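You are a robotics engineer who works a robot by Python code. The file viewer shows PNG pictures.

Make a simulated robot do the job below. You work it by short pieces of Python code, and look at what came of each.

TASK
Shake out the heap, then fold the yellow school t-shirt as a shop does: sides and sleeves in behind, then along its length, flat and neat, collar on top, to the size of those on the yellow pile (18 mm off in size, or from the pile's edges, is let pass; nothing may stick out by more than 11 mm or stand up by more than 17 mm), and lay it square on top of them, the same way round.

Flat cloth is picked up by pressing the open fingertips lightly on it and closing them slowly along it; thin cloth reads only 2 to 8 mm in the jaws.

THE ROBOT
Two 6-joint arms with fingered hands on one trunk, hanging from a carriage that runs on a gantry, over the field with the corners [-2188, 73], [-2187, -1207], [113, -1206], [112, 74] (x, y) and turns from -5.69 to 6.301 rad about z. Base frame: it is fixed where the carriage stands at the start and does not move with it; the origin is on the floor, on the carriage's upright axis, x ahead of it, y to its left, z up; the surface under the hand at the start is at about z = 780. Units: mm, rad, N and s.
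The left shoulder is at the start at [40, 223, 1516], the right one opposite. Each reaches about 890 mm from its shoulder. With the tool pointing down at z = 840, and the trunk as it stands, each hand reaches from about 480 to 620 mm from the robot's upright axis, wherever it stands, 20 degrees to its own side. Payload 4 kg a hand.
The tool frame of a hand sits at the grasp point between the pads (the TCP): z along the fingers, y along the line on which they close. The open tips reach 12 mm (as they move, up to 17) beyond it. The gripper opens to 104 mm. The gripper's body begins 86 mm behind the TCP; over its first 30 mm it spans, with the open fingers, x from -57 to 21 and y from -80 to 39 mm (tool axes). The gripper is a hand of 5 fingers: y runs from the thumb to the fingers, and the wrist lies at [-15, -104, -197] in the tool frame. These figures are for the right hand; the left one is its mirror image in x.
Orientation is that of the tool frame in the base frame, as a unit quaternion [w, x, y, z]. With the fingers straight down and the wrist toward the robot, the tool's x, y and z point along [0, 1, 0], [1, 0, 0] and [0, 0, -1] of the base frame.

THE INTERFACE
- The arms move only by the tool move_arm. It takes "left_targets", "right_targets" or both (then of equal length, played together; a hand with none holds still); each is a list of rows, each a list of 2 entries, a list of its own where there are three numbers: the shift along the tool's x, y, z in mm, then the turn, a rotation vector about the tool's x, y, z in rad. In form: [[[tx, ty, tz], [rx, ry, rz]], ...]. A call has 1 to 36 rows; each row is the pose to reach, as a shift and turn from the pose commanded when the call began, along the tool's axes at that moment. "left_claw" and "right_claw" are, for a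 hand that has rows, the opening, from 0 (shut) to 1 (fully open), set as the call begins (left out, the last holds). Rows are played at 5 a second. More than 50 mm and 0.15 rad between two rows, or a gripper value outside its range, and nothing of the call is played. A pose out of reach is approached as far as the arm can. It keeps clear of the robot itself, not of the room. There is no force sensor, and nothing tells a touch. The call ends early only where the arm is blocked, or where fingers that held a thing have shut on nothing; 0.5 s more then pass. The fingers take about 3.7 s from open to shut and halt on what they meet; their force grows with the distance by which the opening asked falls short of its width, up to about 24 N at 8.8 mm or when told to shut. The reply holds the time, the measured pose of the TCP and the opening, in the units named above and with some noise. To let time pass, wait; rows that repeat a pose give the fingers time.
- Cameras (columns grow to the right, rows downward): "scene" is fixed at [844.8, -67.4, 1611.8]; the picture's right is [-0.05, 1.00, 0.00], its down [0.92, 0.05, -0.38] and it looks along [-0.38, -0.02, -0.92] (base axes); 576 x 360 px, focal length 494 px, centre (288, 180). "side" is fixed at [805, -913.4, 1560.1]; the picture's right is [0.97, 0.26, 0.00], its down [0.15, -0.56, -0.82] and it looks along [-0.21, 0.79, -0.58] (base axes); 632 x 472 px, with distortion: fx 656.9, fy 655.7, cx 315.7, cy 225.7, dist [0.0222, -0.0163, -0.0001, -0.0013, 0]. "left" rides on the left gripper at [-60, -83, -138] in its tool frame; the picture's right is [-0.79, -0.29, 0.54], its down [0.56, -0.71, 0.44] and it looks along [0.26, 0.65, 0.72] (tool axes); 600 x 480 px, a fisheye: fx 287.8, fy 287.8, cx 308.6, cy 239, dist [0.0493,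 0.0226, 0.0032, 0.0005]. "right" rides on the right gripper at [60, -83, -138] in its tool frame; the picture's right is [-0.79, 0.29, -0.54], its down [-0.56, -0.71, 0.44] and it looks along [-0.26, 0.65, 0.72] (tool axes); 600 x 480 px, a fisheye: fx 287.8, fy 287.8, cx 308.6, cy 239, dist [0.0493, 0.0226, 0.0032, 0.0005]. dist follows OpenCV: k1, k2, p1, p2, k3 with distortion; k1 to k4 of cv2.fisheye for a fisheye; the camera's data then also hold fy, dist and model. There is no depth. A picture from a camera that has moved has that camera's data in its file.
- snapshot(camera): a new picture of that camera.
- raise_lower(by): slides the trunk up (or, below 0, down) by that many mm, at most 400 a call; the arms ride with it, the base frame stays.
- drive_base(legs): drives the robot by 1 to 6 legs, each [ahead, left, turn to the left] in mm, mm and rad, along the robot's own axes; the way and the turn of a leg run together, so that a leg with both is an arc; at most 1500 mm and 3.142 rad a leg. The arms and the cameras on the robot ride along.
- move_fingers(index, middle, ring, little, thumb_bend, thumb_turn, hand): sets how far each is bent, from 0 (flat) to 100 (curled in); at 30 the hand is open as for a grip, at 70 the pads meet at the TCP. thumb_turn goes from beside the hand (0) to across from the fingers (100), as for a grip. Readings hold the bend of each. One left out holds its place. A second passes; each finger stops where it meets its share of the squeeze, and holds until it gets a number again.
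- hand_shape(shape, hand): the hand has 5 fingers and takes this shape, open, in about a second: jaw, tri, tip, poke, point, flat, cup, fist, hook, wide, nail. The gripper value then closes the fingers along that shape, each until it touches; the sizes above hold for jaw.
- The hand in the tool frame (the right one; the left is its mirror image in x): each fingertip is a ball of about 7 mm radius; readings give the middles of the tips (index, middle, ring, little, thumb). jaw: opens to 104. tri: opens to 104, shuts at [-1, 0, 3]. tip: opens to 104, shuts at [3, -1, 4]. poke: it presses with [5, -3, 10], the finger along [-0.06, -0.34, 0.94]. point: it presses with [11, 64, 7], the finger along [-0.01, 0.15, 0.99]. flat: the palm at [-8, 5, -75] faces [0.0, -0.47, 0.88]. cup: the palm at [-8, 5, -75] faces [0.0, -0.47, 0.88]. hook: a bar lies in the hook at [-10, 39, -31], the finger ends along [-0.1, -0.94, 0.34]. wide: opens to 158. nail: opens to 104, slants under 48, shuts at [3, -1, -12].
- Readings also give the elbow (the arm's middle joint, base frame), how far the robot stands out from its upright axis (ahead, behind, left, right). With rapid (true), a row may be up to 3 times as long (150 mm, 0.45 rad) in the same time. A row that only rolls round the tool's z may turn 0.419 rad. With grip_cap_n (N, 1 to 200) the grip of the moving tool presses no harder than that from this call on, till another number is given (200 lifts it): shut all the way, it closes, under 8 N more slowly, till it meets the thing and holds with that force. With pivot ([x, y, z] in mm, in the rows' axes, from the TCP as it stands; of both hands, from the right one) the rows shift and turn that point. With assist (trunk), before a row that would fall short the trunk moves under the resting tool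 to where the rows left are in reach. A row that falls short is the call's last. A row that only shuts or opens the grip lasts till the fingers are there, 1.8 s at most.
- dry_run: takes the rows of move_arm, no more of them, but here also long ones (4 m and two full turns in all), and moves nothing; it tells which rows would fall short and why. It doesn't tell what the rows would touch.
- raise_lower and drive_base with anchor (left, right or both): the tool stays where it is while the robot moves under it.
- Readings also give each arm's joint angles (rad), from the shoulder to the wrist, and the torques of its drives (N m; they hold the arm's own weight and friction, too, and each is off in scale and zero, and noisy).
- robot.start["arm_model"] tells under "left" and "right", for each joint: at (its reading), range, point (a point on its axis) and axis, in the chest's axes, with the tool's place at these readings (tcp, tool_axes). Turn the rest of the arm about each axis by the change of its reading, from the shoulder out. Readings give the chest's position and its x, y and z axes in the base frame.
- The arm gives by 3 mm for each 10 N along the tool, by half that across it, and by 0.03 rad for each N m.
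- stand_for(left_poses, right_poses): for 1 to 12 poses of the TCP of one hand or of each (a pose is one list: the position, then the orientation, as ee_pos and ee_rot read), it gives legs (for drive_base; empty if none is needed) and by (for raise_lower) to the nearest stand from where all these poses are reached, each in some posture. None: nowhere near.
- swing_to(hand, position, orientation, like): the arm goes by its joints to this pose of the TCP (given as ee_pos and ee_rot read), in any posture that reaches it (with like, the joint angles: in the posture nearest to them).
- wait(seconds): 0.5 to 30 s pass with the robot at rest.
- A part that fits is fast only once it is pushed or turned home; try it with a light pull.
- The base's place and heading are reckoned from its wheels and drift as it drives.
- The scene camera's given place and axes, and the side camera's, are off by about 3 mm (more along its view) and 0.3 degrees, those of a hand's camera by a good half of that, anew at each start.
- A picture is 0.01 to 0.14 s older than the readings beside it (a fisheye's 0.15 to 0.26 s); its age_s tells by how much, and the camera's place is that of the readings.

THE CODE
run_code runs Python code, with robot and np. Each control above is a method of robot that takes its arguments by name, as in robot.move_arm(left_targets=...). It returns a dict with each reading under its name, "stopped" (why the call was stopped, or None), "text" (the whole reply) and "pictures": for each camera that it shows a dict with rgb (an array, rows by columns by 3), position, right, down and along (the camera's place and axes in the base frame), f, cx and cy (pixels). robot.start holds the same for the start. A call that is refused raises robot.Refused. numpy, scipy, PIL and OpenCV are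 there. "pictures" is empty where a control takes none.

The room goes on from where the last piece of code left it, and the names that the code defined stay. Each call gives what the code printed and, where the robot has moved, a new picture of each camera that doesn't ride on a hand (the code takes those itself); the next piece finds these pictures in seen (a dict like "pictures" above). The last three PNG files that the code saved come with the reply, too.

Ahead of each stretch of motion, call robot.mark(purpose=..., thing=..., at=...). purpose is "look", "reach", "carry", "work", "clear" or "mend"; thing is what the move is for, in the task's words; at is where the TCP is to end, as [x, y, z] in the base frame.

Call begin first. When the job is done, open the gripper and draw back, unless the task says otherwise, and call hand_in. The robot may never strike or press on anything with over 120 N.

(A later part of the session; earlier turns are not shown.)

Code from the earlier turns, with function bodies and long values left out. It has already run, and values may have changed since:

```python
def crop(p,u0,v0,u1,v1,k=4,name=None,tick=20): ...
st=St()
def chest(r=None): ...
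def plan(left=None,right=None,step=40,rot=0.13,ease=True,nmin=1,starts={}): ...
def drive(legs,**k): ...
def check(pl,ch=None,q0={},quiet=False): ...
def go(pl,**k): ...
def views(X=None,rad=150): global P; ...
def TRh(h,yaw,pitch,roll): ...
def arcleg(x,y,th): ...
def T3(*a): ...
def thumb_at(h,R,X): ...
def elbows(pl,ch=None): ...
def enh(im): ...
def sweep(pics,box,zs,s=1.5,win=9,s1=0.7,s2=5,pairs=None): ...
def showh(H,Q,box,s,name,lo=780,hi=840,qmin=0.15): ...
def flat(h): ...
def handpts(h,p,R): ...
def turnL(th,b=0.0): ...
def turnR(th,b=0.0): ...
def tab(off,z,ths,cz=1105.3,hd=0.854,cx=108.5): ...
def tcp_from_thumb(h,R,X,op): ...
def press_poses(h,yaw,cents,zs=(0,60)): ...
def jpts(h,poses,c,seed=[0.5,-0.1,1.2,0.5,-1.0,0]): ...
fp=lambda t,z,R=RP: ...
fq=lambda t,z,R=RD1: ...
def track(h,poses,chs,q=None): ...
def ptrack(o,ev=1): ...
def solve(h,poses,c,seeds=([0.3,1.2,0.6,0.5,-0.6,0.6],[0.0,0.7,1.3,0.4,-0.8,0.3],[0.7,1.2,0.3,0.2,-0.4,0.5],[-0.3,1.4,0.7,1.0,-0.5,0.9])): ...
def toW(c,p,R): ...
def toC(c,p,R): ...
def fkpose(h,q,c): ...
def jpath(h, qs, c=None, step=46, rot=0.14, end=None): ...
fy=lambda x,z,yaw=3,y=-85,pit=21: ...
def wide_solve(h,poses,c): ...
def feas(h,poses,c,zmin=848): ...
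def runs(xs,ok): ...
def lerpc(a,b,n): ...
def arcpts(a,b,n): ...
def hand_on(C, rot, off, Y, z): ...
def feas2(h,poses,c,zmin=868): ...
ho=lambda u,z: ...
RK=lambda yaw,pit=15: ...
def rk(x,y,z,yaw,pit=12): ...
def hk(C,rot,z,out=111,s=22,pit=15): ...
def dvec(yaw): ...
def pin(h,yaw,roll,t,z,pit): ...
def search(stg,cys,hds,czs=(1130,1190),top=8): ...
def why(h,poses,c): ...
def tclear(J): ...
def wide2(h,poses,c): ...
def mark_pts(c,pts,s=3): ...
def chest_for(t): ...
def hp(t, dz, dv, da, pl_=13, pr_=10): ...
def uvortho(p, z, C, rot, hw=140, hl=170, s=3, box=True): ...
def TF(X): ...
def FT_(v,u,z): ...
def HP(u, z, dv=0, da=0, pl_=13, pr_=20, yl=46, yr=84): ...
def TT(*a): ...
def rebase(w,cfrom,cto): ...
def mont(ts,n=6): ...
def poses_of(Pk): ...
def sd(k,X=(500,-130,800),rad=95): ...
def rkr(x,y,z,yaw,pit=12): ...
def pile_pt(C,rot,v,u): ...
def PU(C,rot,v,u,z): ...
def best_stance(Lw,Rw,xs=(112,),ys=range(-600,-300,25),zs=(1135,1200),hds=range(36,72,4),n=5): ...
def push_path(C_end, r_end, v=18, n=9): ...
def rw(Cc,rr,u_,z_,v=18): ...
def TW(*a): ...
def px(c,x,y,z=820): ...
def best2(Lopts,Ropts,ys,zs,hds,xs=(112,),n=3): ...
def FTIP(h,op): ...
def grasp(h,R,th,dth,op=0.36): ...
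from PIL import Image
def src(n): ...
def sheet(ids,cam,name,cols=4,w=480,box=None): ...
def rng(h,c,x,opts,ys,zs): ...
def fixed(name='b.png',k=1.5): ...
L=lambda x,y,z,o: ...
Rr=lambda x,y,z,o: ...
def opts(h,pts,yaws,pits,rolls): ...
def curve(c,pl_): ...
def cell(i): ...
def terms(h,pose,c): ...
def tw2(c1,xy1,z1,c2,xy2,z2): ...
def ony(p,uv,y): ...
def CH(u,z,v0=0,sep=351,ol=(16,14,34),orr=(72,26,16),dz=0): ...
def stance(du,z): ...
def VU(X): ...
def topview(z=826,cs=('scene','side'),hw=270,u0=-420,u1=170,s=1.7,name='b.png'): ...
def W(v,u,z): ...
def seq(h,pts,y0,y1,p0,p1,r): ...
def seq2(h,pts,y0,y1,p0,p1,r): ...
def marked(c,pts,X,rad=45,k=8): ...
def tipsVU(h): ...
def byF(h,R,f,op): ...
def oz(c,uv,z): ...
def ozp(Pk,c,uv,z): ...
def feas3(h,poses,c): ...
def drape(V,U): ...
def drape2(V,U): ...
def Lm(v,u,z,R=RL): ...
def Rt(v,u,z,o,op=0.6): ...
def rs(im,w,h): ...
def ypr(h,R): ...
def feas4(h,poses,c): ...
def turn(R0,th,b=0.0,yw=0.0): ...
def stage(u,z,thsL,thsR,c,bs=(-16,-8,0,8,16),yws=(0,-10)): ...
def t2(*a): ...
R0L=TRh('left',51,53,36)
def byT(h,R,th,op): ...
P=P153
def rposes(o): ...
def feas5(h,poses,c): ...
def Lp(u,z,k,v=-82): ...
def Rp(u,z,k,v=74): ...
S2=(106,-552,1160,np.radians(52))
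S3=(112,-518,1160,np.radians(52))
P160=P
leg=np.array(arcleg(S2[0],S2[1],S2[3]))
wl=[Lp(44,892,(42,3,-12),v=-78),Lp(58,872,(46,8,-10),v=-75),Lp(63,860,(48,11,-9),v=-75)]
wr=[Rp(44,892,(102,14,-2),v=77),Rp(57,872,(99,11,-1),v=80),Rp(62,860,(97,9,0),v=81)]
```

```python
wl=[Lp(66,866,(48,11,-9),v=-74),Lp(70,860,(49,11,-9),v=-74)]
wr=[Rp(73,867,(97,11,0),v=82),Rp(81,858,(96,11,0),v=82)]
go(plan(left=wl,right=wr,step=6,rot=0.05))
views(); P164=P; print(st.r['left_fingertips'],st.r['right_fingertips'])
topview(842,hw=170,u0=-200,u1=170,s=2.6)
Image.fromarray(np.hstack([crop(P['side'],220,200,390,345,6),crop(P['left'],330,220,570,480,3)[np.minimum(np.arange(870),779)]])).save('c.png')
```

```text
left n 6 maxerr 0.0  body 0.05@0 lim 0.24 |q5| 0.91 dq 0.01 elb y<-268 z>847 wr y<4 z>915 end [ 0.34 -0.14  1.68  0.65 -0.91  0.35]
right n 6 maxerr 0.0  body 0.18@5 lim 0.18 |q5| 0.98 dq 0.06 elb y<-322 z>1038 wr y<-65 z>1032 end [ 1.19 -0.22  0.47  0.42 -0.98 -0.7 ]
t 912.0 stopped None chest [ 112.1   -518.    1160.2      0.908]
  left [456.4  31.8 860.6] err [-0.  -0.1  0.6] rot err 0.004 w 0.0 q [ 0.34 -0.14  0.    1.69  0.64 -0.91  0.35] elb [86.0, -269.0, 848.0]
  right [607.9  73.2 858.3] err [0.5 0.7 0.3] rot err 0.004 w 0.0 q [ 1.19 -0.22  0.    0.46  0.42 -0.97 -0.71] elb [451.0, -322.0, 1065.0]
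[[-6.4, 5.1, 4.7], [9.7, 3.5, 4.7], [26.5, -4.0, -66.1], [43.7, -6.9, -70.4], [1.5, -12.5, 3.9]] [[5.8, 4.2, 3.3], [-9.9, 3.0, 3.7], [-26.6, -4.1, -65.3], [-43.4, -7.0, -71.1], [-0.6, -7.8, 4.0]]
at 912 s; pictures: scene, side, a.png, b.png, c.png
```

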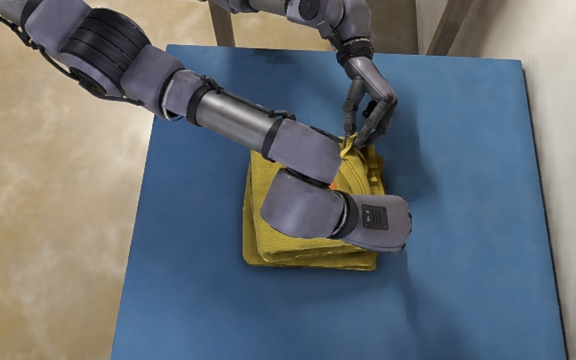

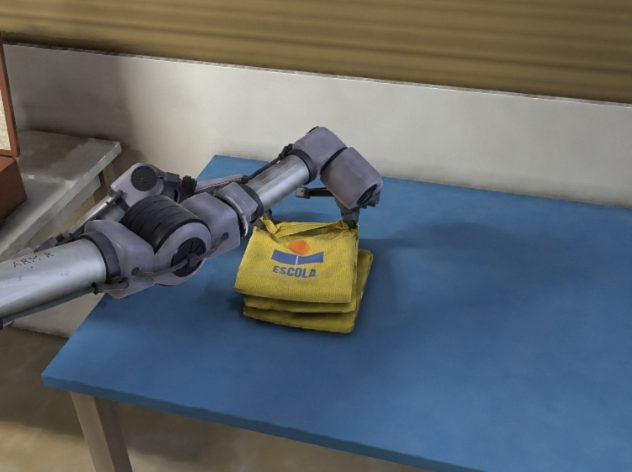

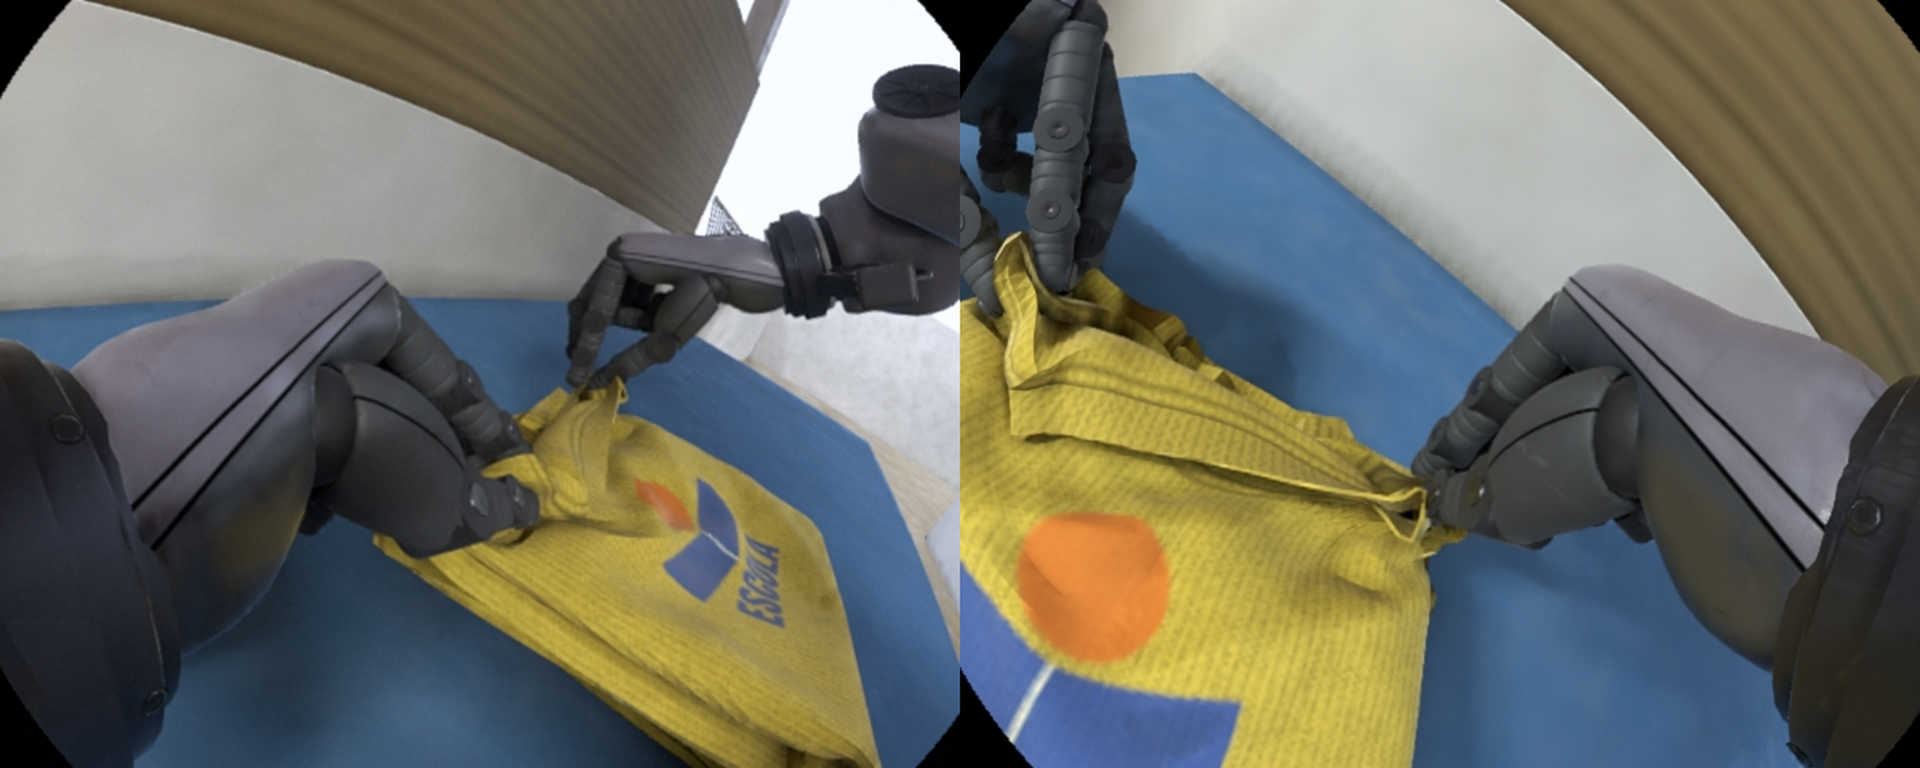

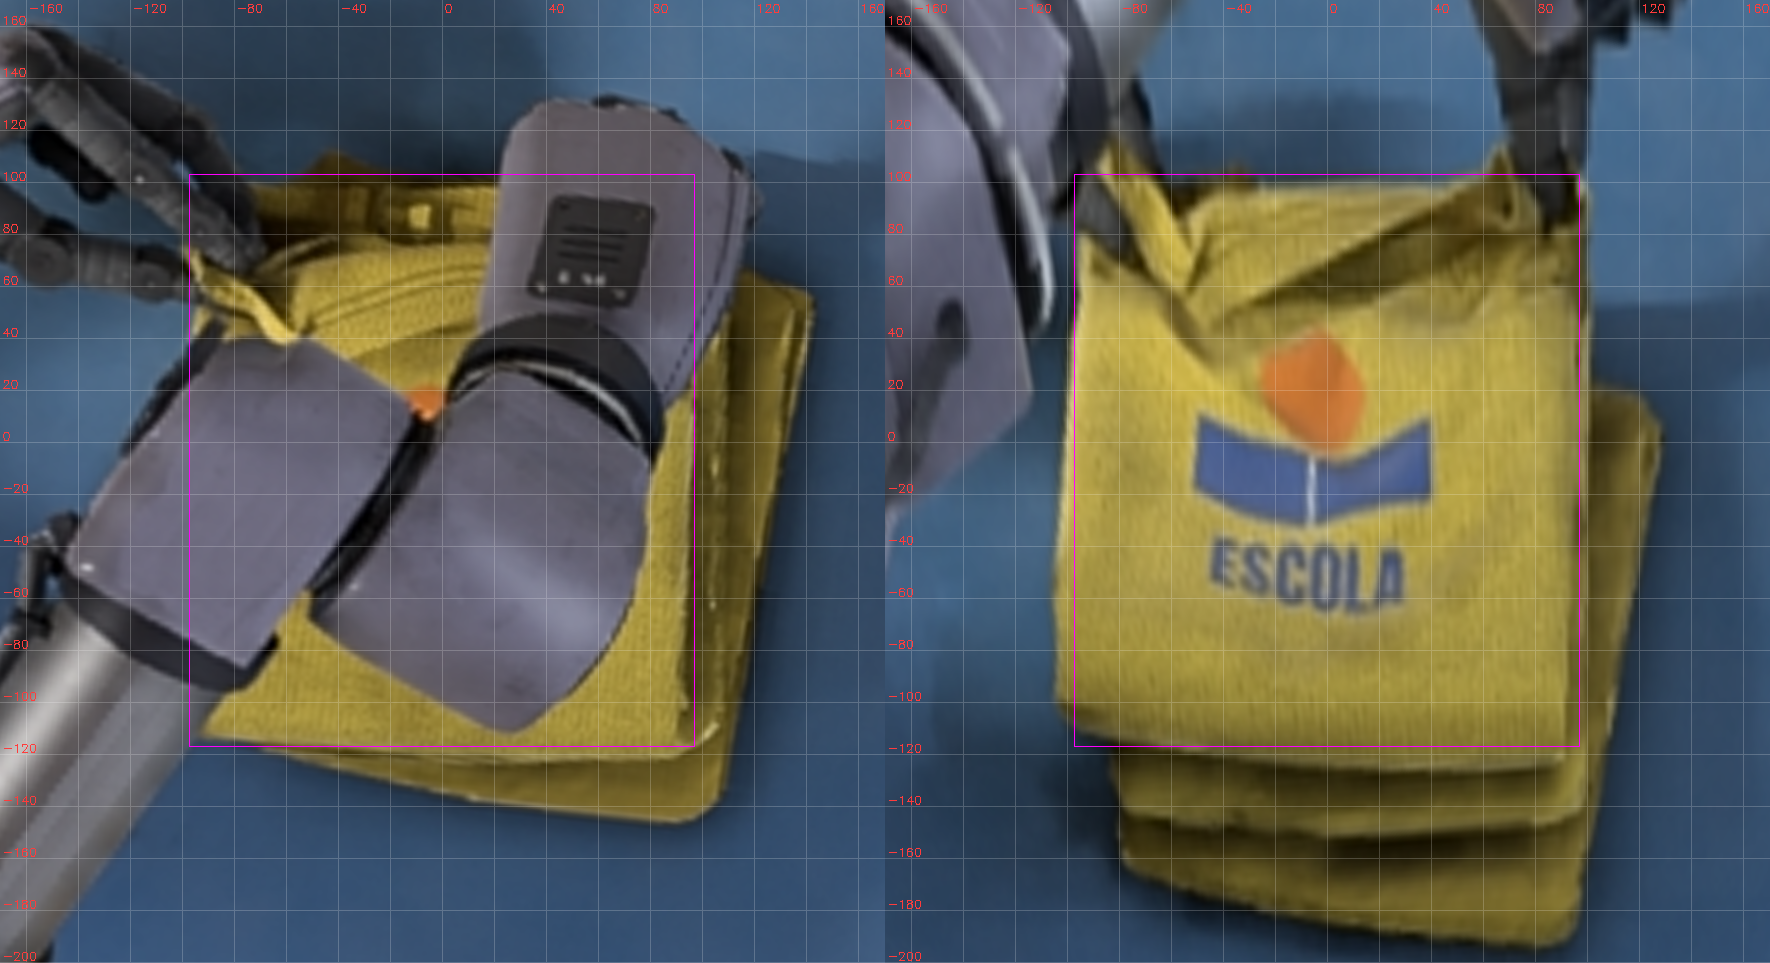

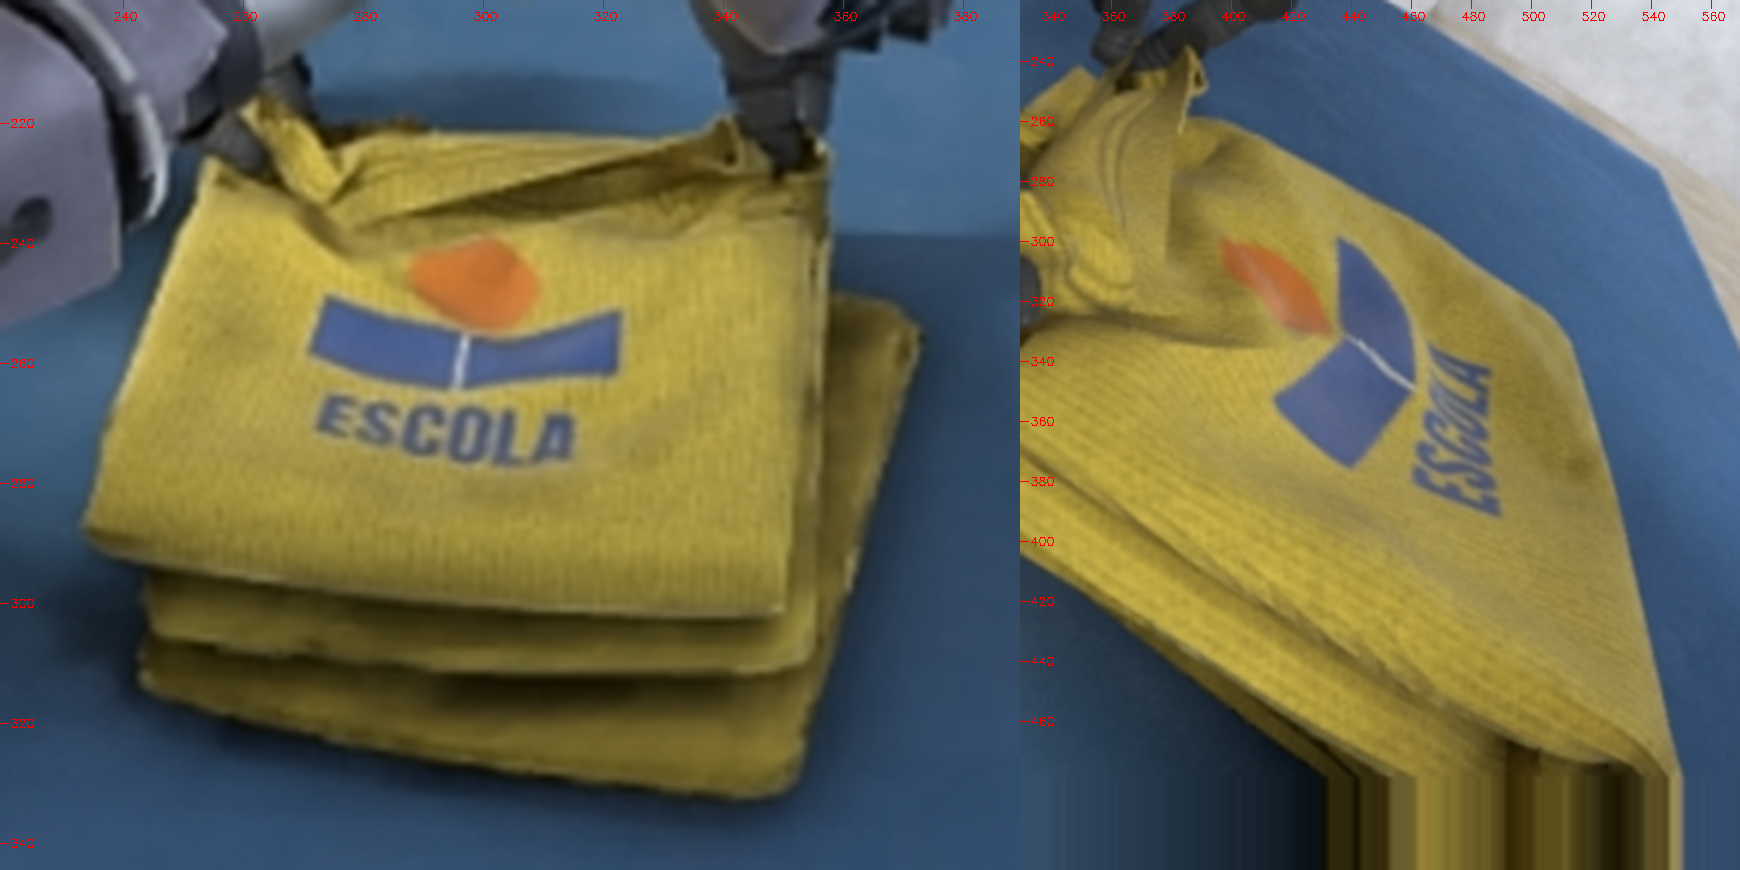

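```python
print(tipsVU('left'),tipsVU('right'))
def LT(v,u,z,k,op):
    R=turn(R0L,*k); return (W(v,u,z)-R@np.array([0.8,-min(-(-12.5),12.5)-max(0,op*52-5),3.5]),R)
def RT(v,u,z,k,op):
    R=TRh('right',*k); return (W(v,u,z)-R@FTIP('right',op)[2],R)
tl=tipsVU('left')[2]; tr=tipsVU('right')[2]
ops=[.05,.13,.2,.26,.3,.3,.3,.3,.3,.3,.3,.3]
Lu=[0,2,6,13,22,32,42,52,60,64,64,62]; Lz=[854,853,852,851,850,849.5,849,850,856,868,884,895]; Lth=[48,46,44,42,40,38,36,34,33,33,33,33]
Ru=[0,2,6,12,20,28,36,43,47,46,42,36]; Rz_=[852,851,850,849,848.5,848,848,850,857,870,886,897]; Rpi=[13,16,20,24,28,32,35,38,39,39,38,37]
wl=[LT(tl[0]-0.0,tl[1]+du,z,(th,11,-9),op) for du,z,th,op in zip(Lu,Lz,Lth,ops)]
wr=[RT(tr[0]-1,tr[1]+du,z,(95-0.2*(p-11),p,0),op) for du,z,p,op in zip(Ru,Rz_,Rpi,ops)]
pl=dict(left=[st.cmd['left']]+wl,right=[st.cmd['right']]+wr); print(check(pl))
print(feas5('right',wr,chest()).round(2),feas5('left',wl,chest()).round(2))
for i in (3,6): print([VU(t).round().tolist() for t in FTIP('left',0.3)@wl[i][1].T+wl[i][0]],[VU(t).round().tolist() for t in handpts('left',*wl[i])][2:6])
```

```text
[[-65.8  68.9 865.1]
 [-70.9  74.9 851. ]
 [-78.7  59.2 854.6]] [[ 77.2  86.9 855.9]
 [ 92.8  84.4 855.3]
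 [ 82.6  74.7 852.9]]
left n 13 maxerr 0.0  body 0.07@1 lim 0.26 |q5| 0.78 dq 0.04 elb y<-211 z>848 wr y<59 z>910 end [ 0.47 -0.03  1.61  0.73 -0.85  0.15]
right n 13 maxerr 0.0  body 0.16@12 lim 0.16 |q5| 0.59 dq 0.08 elb y<-322 z>996 wr y<-65 z>958 end [ 0.97 -0.24  0.86  0.61 -0.74 -0.75]
True
[0.17 0.17 0.17 0.17 0.17 0.17 0.18 0.18 0.17 0.17 0.16 0.16] [0.2  0.21 0.25 0.29 0.31 0.33 0.34 0.36 0.38 0.38 0.38 0.37]
[[-50.0, 99.0, 873.0], [-55.0, 110.0, 858.0], [-80.0, 70.0, 851.0]] [[-100.0, 125.0, 860.0], [-113.0, 136.0, 851.0], [-97.0, 144.0, 870.0], [-111.0, 153.0, 857.0]]
[[-50.0, 127.0, 875.0], [-54.0, 139.0, 861.0], [-79.0, 101.0, 850.0]] [[-100.0, 154.0, 864.0], [-112.0, 166.0, 856.0], [-96.0, 173.0, 876.0], [-110.0, 182.0, 864.0]]
at 912 s; pictures: none, as the robot has not moved
```

```python
robot.mark(purpose='clear',thing='yellow school t-shirt',at=wr[-1][0].round().tolist())
go(pl,lc=0.3,rc=0.3)
views(); P165=P
topview(845,hw=170,u0=-200,u1=170,s=2.6)
```

```text
left n 13 maxerr 0.0  body 0.07@1 lim 0.26 |q5| 0.78 dq 0.04 elb y<-211 z>848 wr y<59 z>910 end [ 0.47 -0.03  1.61  0.73 -0.85  0.15]
right n 13 maxerr 0.0  body 0.16@12 lim 0.16 |q5| 0.59 dq 0.08 elb y<-322 z>996 wr y<-65 z>958 end [ 0.97 -0.24  0.86  0.61 -0.74 -0.75]
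t 916.1 stopped None chest [ 112.    -517.9   1160.2      0.908]
  left [449.3  99.7 908.1] err [-0.1  0.5  0.1] rot err 0.003 w 31.9 q [ 0.48 -0.03  0.    1.61  0.73 -0.85  0.15] elb [82.0, -210.0, 868.0]
  right [601.6 119.1 913.2] err [ 0.2  1.  -0.3] rot err 0.005 w 30.8 q [ 0.97 -0.24  0.    0.85  0.62 -0.73 -0.76] elb [428.0, -342.0, 997.0]
at 916 s; pictures: scene, side, a.png, b.png
```

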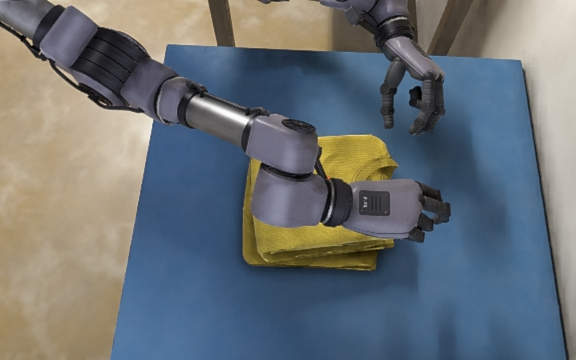

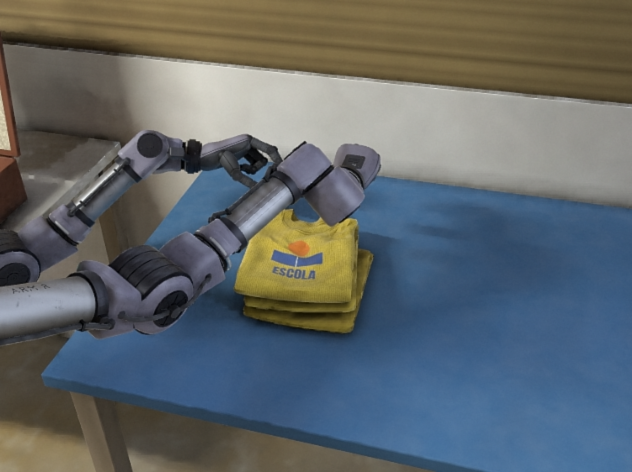

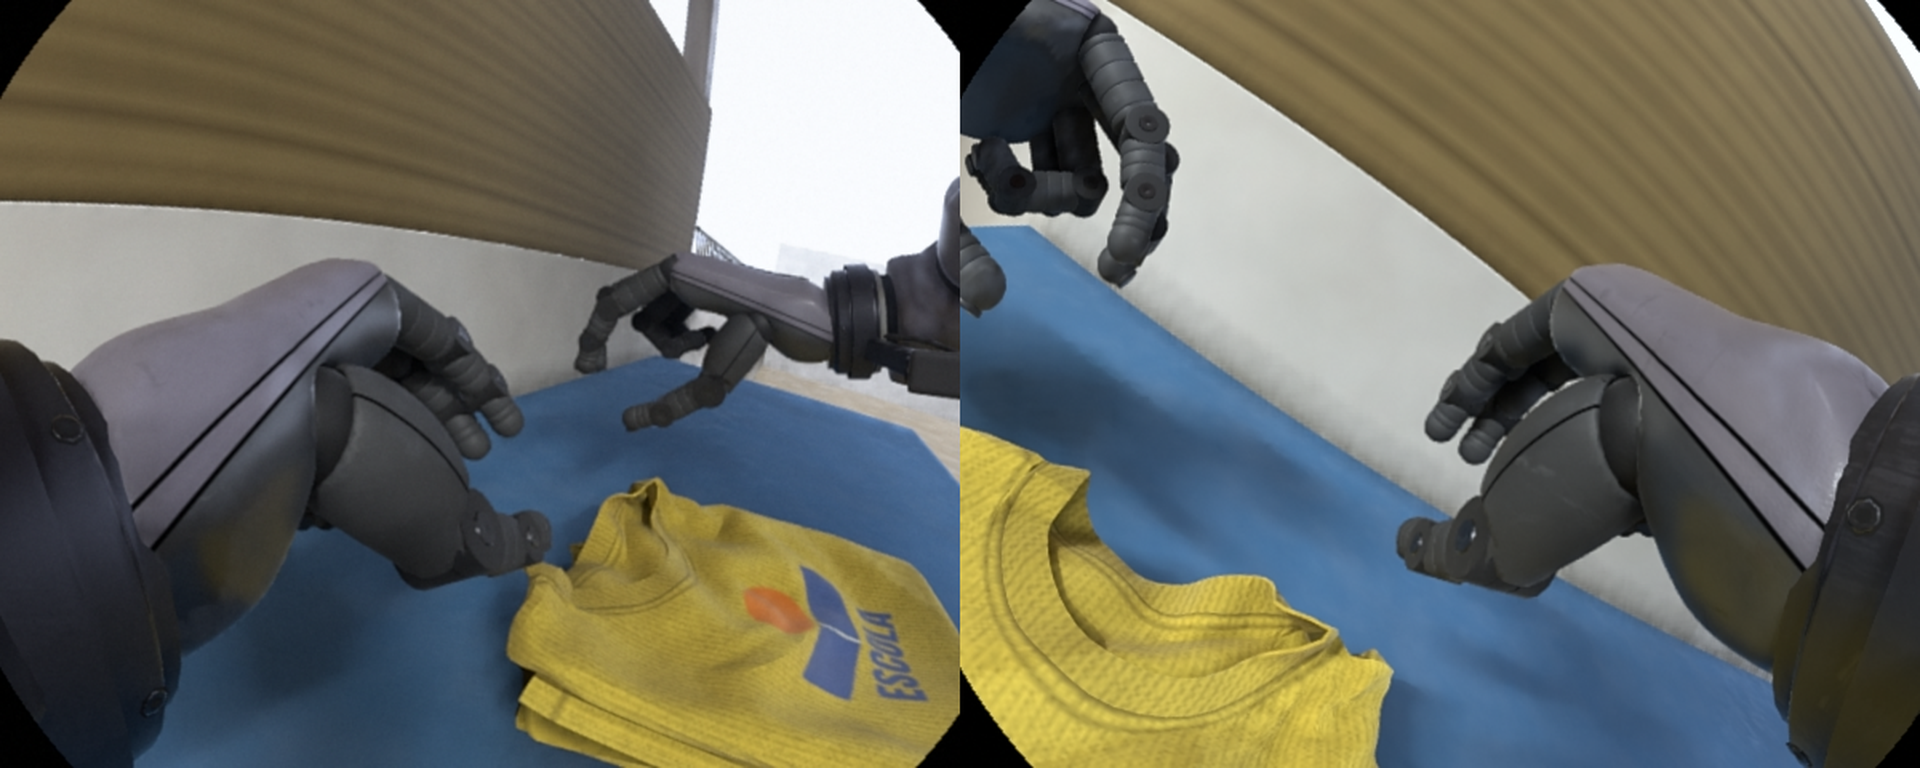

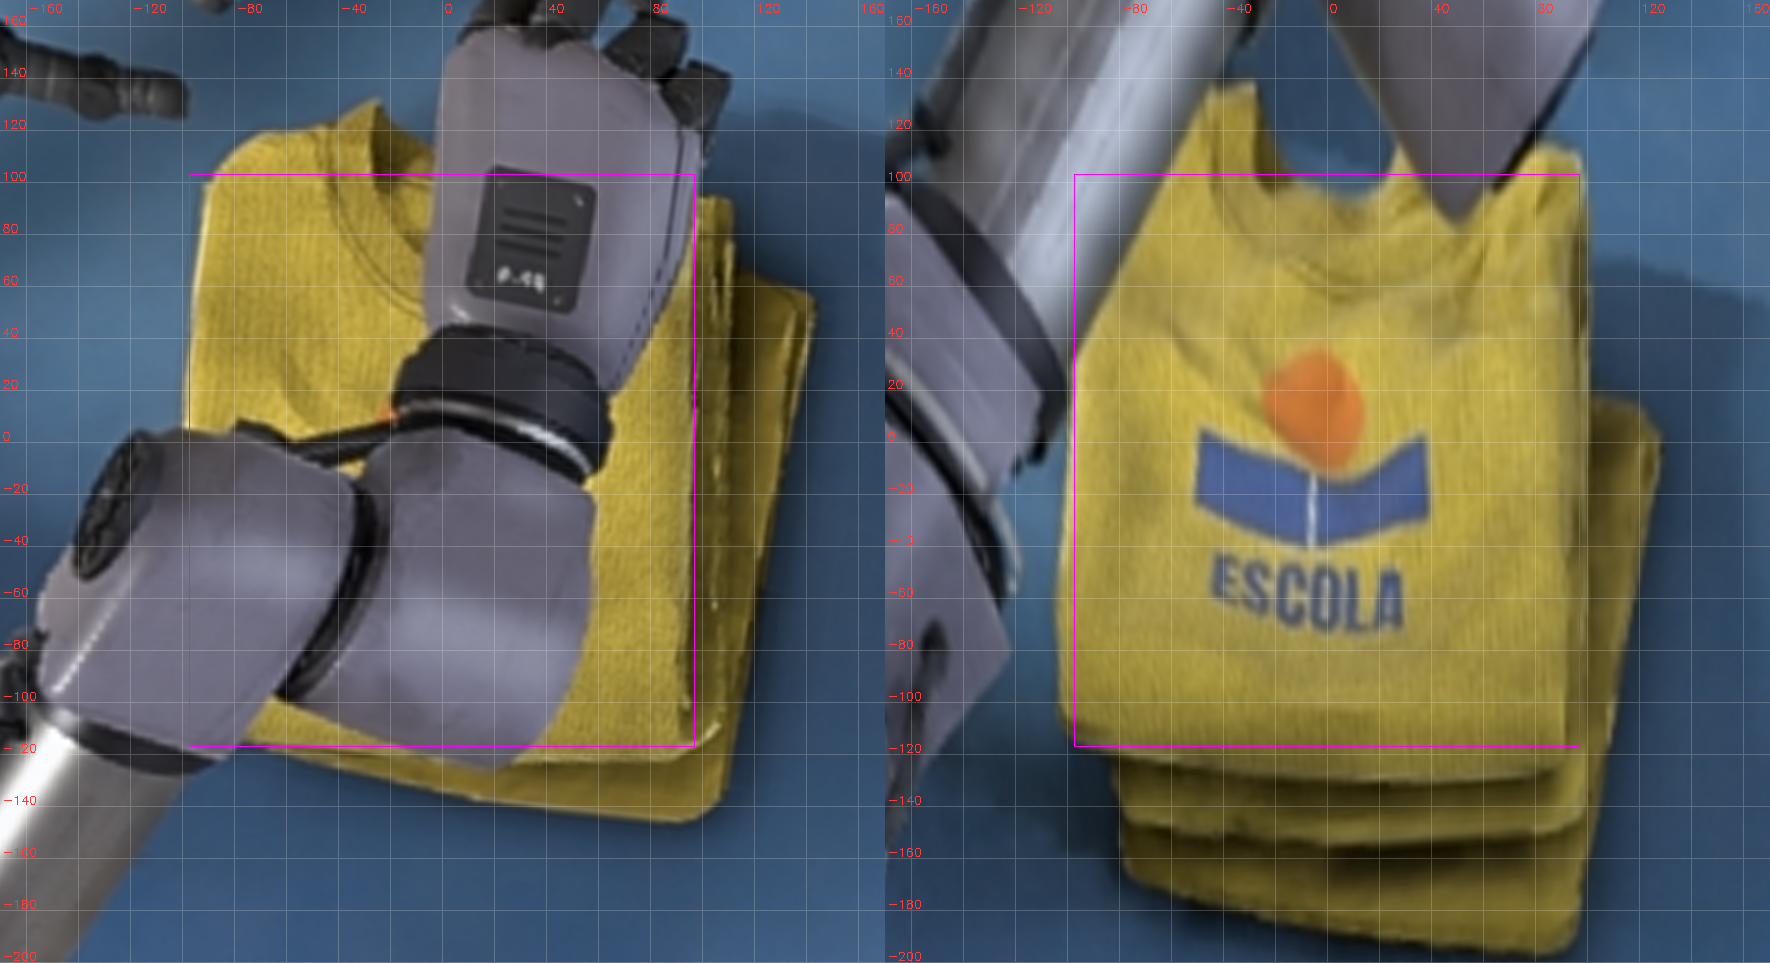

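```python
crop(P['left'],300,280,600,480,6,'a.png'); crop(P['right'],0,250,290,480,6,'b.png')
Image.fromarray(np.hstack([crop(P['side'],225,195,385,345,6),crop(P['scene'],235,120,415,280,5)[np.minimum(np.arange(900),799)]])).save('c.png')
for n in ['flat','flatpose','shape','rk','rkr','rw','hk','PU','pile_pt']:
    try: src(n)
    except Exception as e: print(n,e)
```

```text
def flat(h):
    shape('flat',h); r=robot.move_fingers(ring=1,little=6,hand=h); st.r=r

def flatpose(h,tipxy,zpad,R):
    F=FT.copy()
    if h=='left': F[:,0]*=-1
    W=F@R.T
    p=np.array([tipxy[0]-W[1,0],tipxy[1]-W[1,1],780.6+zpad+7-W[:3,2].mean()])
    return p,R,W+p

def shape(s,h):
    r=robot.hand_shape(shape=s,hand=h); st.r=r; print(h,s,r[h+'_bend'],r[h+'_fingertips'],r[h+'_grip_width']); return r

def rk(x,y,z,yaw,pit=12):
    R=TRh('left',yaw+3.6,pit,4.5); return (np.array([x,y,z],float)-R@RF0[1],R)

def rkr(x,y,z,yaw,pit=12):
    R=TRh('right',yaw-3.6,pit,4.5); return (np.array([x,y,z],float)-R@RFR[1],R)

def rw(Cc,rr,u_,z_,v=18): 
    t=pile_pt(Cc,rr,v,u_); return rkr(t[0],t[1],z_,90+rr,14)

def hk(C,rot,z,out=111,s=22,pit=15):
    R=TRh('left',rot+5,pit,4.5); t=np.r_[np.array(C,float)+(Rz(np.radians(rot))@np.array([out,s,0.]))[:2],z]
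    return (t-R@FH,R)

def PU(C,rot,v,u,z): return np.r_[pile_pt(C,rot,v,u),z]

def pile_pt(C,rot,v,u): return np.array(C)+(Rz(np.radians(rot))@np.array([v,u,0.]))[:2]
at 916 s; pictures: a.png, b.png, c.png
```

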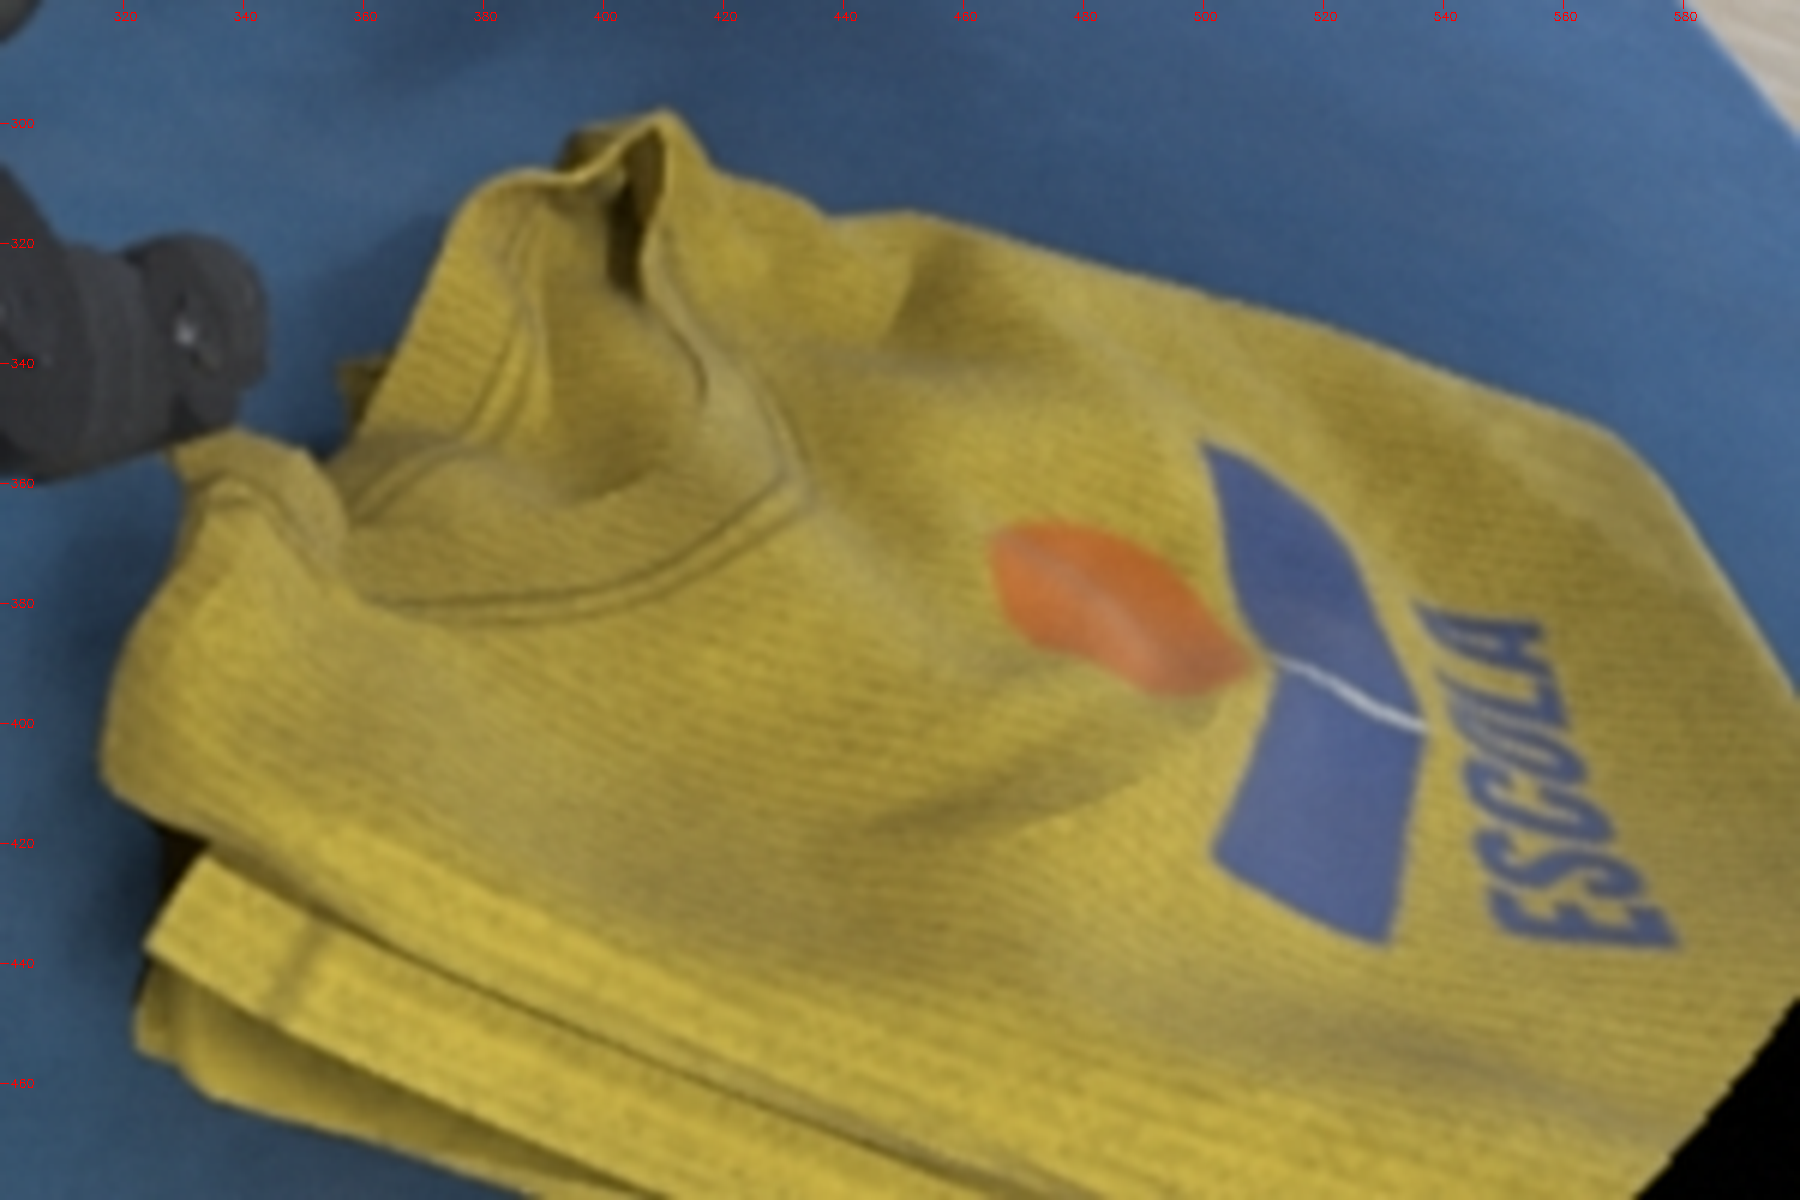

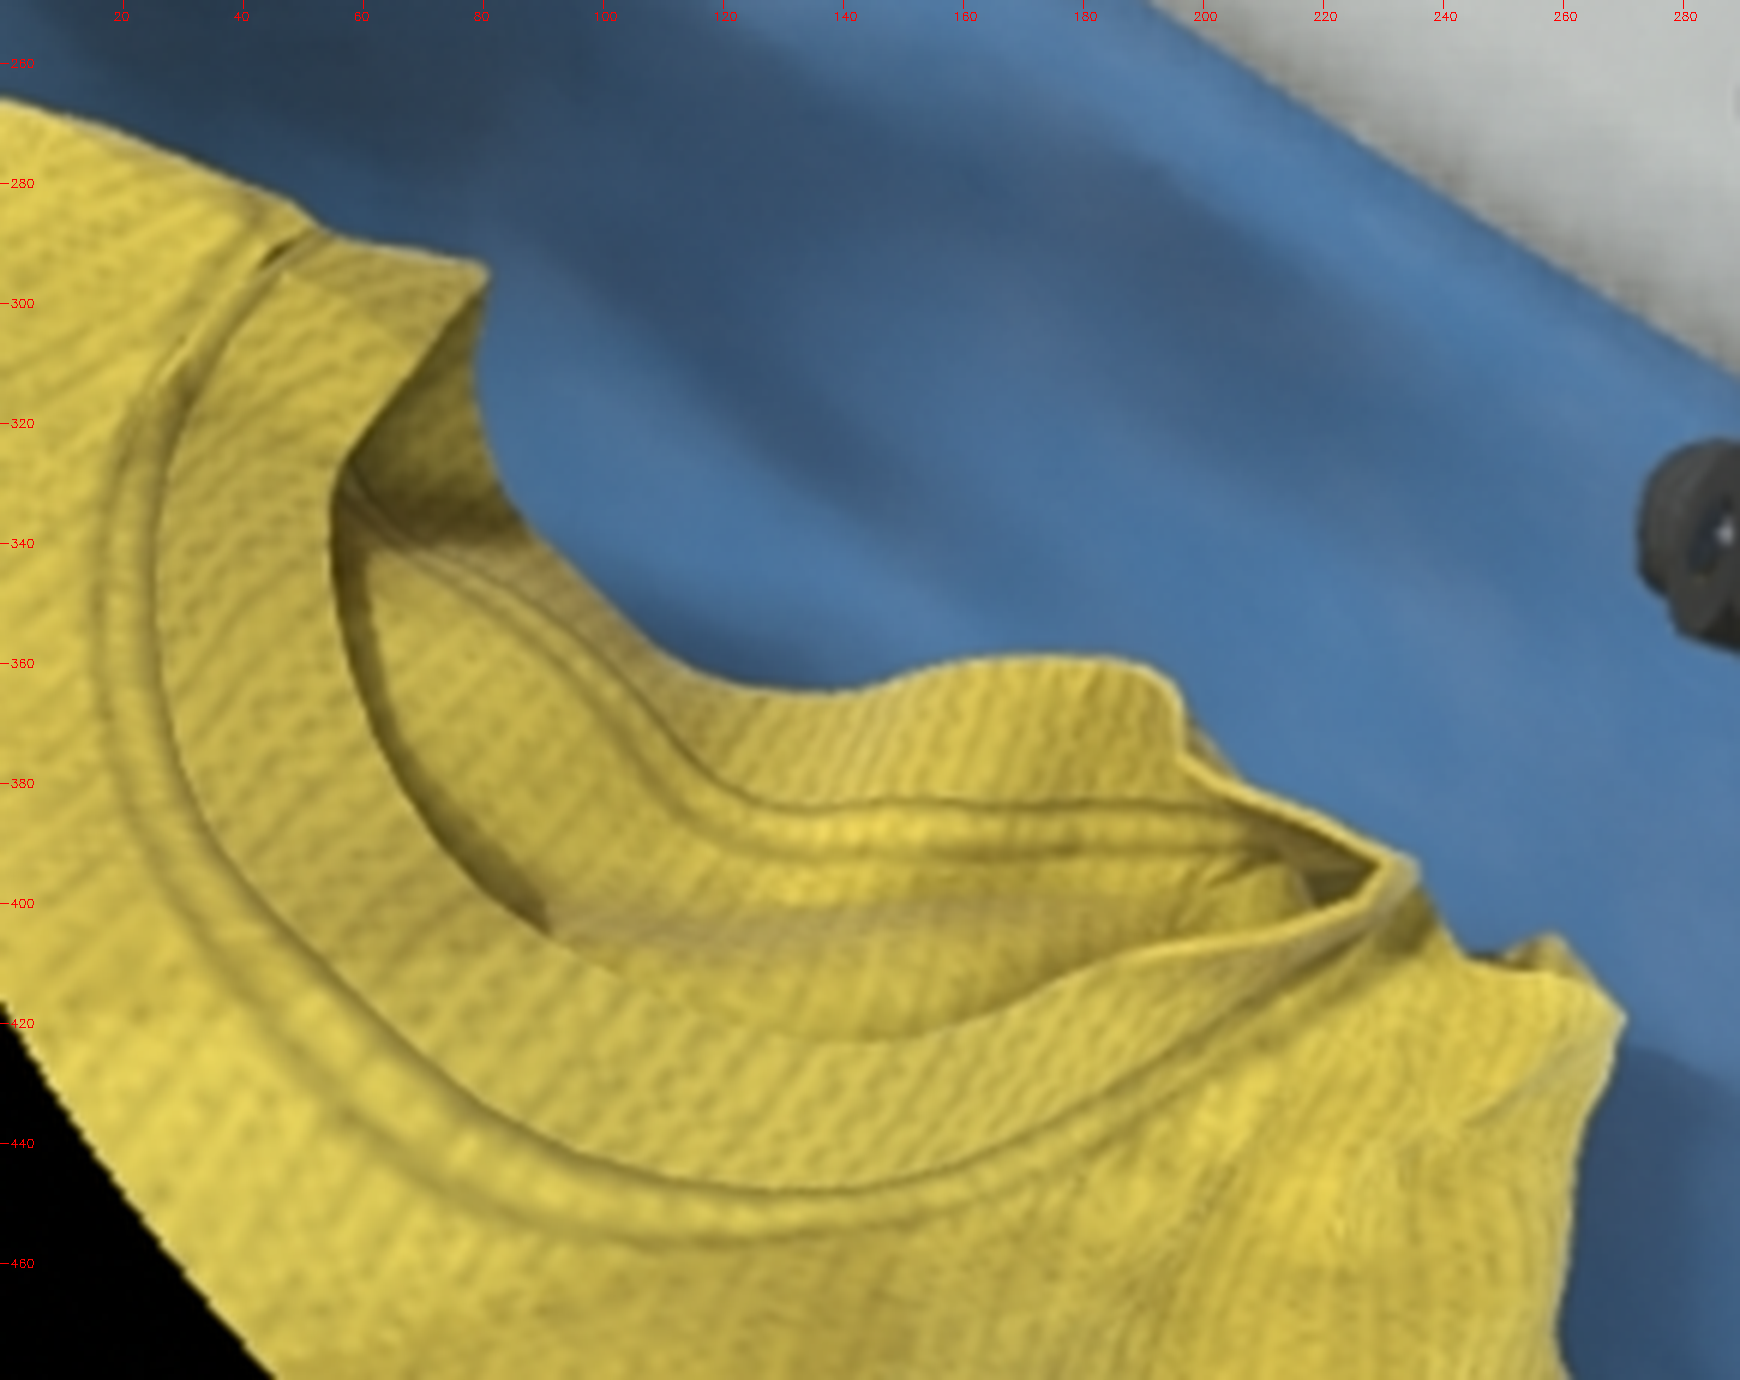

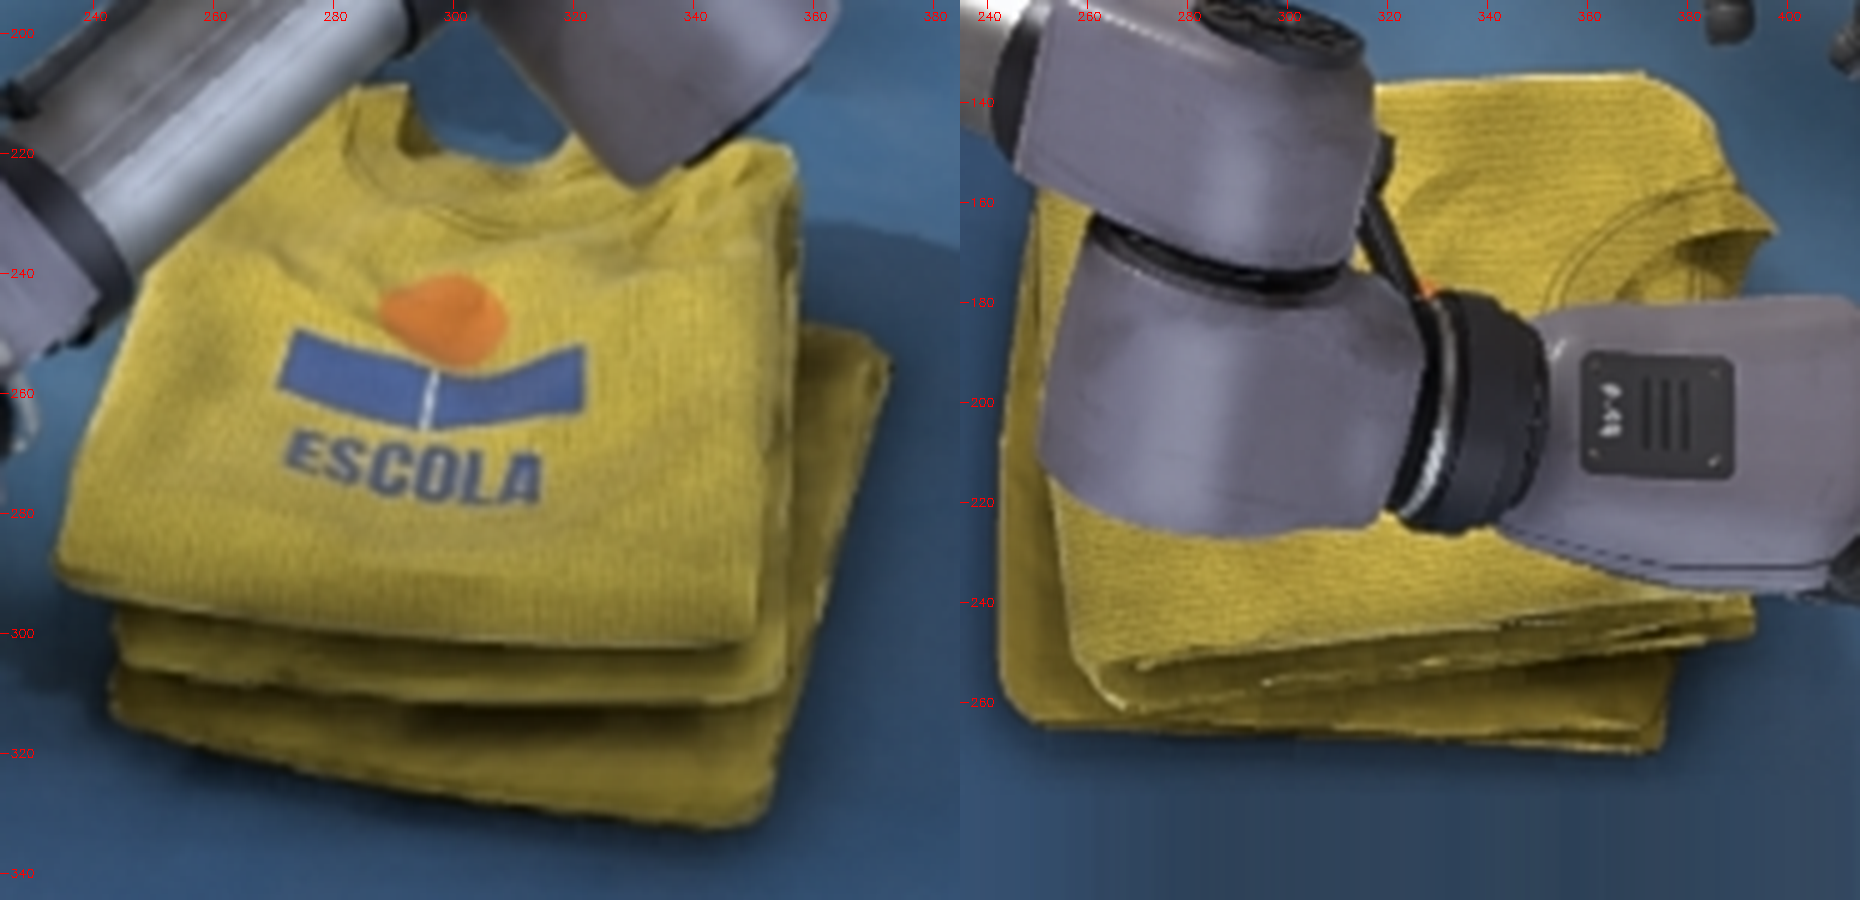

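```python
def t3(nm,*a):
    X,e=T3(*a); print(nm,VU(X),np.round(e,1))
t3('far peak',('left',410,298),('right',234,393))
t3('back collar hump',('left',385,308),('right',190,360))
t3('near peak',('left',328,355),('right',81,294),('scene',397,166),('side',292,209))
t3('near collar front bulge',('left',352,357),('right',56,328),('scene',377,168))
t3('front collar centre',('left',432,378),('right',120,450))
t3('far corner',('left',396,302),('right',259,406))
t3('far corner2',('left',418,309),('right',270,420),('side',356,220))
t3('book top-left',('left',501,422),('side',274,250))
t3('book bot-left',('left',531,437),('side',271,259))
t3('book spine bot',('left',536,401),('side',295,266))
t3('book spine top',('left',511,389),('side',297,256))
t3('book top-right',('left',499,353),('side',322,252))
t3('E bottom',('left',579,437),('side',272,272))
t3('A bottom',('left',557,383),('side',314,278))
t3('hem near corner top',('left',334,421),('scene',372,135))
```

```text
far peak [ 62.5  84.2 869.7] [1.6 1.6]
back collar hump [ 41.4 104.3 861.2] [1.7 1.7]
near peak [-27.8 132.5 843.3] [2.1 0.4 2.6 3.8]
near collar front bulge [-27.6 104.1 843.1] [9.9 2.6 7.7]
front collar centre [ 16.3  50.9 827.9] [9.6 9.6]
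far corner [ 93.5  98.8 847.2] [1.2 1.2]
far corner2 [ 92.3  79.3 856. ] [9.1 2.4 8. ]
book top-left [-47.9  -3.1 849.1] [0.7 0.7]
book bot-left [-51.  -26.6 846.5] [1.4 1.4]
book spine bot [ -7.2 -41.4 845.1] [1.1 1.1]
book spine top [ -5.6 -17.4 848.7] [0.9 0.9]
book top-right [ 37.9 -10.5 854.1] [1.2 1.2]
E bottom [-44.  -65.4 849.8] [0.8 0.8]
A bottom [ 27.7 -72.  845.3] [1.3 1.3]
hem near corner top [-90.  101.8 842.8] [1. 1.]
at 916 s; pictures: none, as the robot has not moved
```

```python
def RT(v,u,z,k,op=0.3):
    R=TRh('right',*k); return (W(v,u,z)-R@FTIP('right',op)[2],R)
wr=[RT(72,75,893,(92,34,0)),RT(66,56,874,(93,32,0)),RT(65,60,859,(93,32,0)),RT(64,78,855,(92,33,0)),RT(61,98,851,(91,35,0)),RT(57,118,848.5,(90,37,0)),RT(55,130,851,(90,38,0)),RT(56,128,872,(90,38,0)),RT(62,112,900,(90,36,0))]
robot.mark(purpose='work',thing='smooth the collar of the yellow school t-shirt',at=wr[-3][0].round().tolist())
pl=plan(right=wr,step=9,rot=0.05); print(feas5('right',wr,chest()).round(2))
go(pl)
views(); P166=P
crop(P['left'],300,260,600,480,6,'b.png')
```

```text
[0.18 0.19 0.19 0.17 0.15 0.13 0.12 0.12 0.12]
right n 24 maxerr 0.0  body 0.11@20 lim 0.11 |q5| 0.62 dq 0.06 elb y<-340 z>949 wr y<-72 z>959 end [ 0.92 -0.28  0.95  0.52 -0.78 -0.69]
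t 921.2 stopped None chest [ 112.1   -517.9   1160.2      0.908]
  left [449.5  99.6 908. ] err [ 0.1  0.4 -0. ] rot err 0.005 w 31.9 q [ 0.48 -0.03  0.    1.61  0.73 -0.85  0.15] elb [82.0, -210.0, 868.0]
  right [582.6 116.9 916.7] err [0.7 1.  0.5] rot err 0.005 w 30.8 q [ 0.93 -0.28  0.    0.94  0.53 -0.77 -0.7 ] elb [411.0, -342.0, 986.0]
at 921 s; pictures: scene, side, a.png, b.png
```

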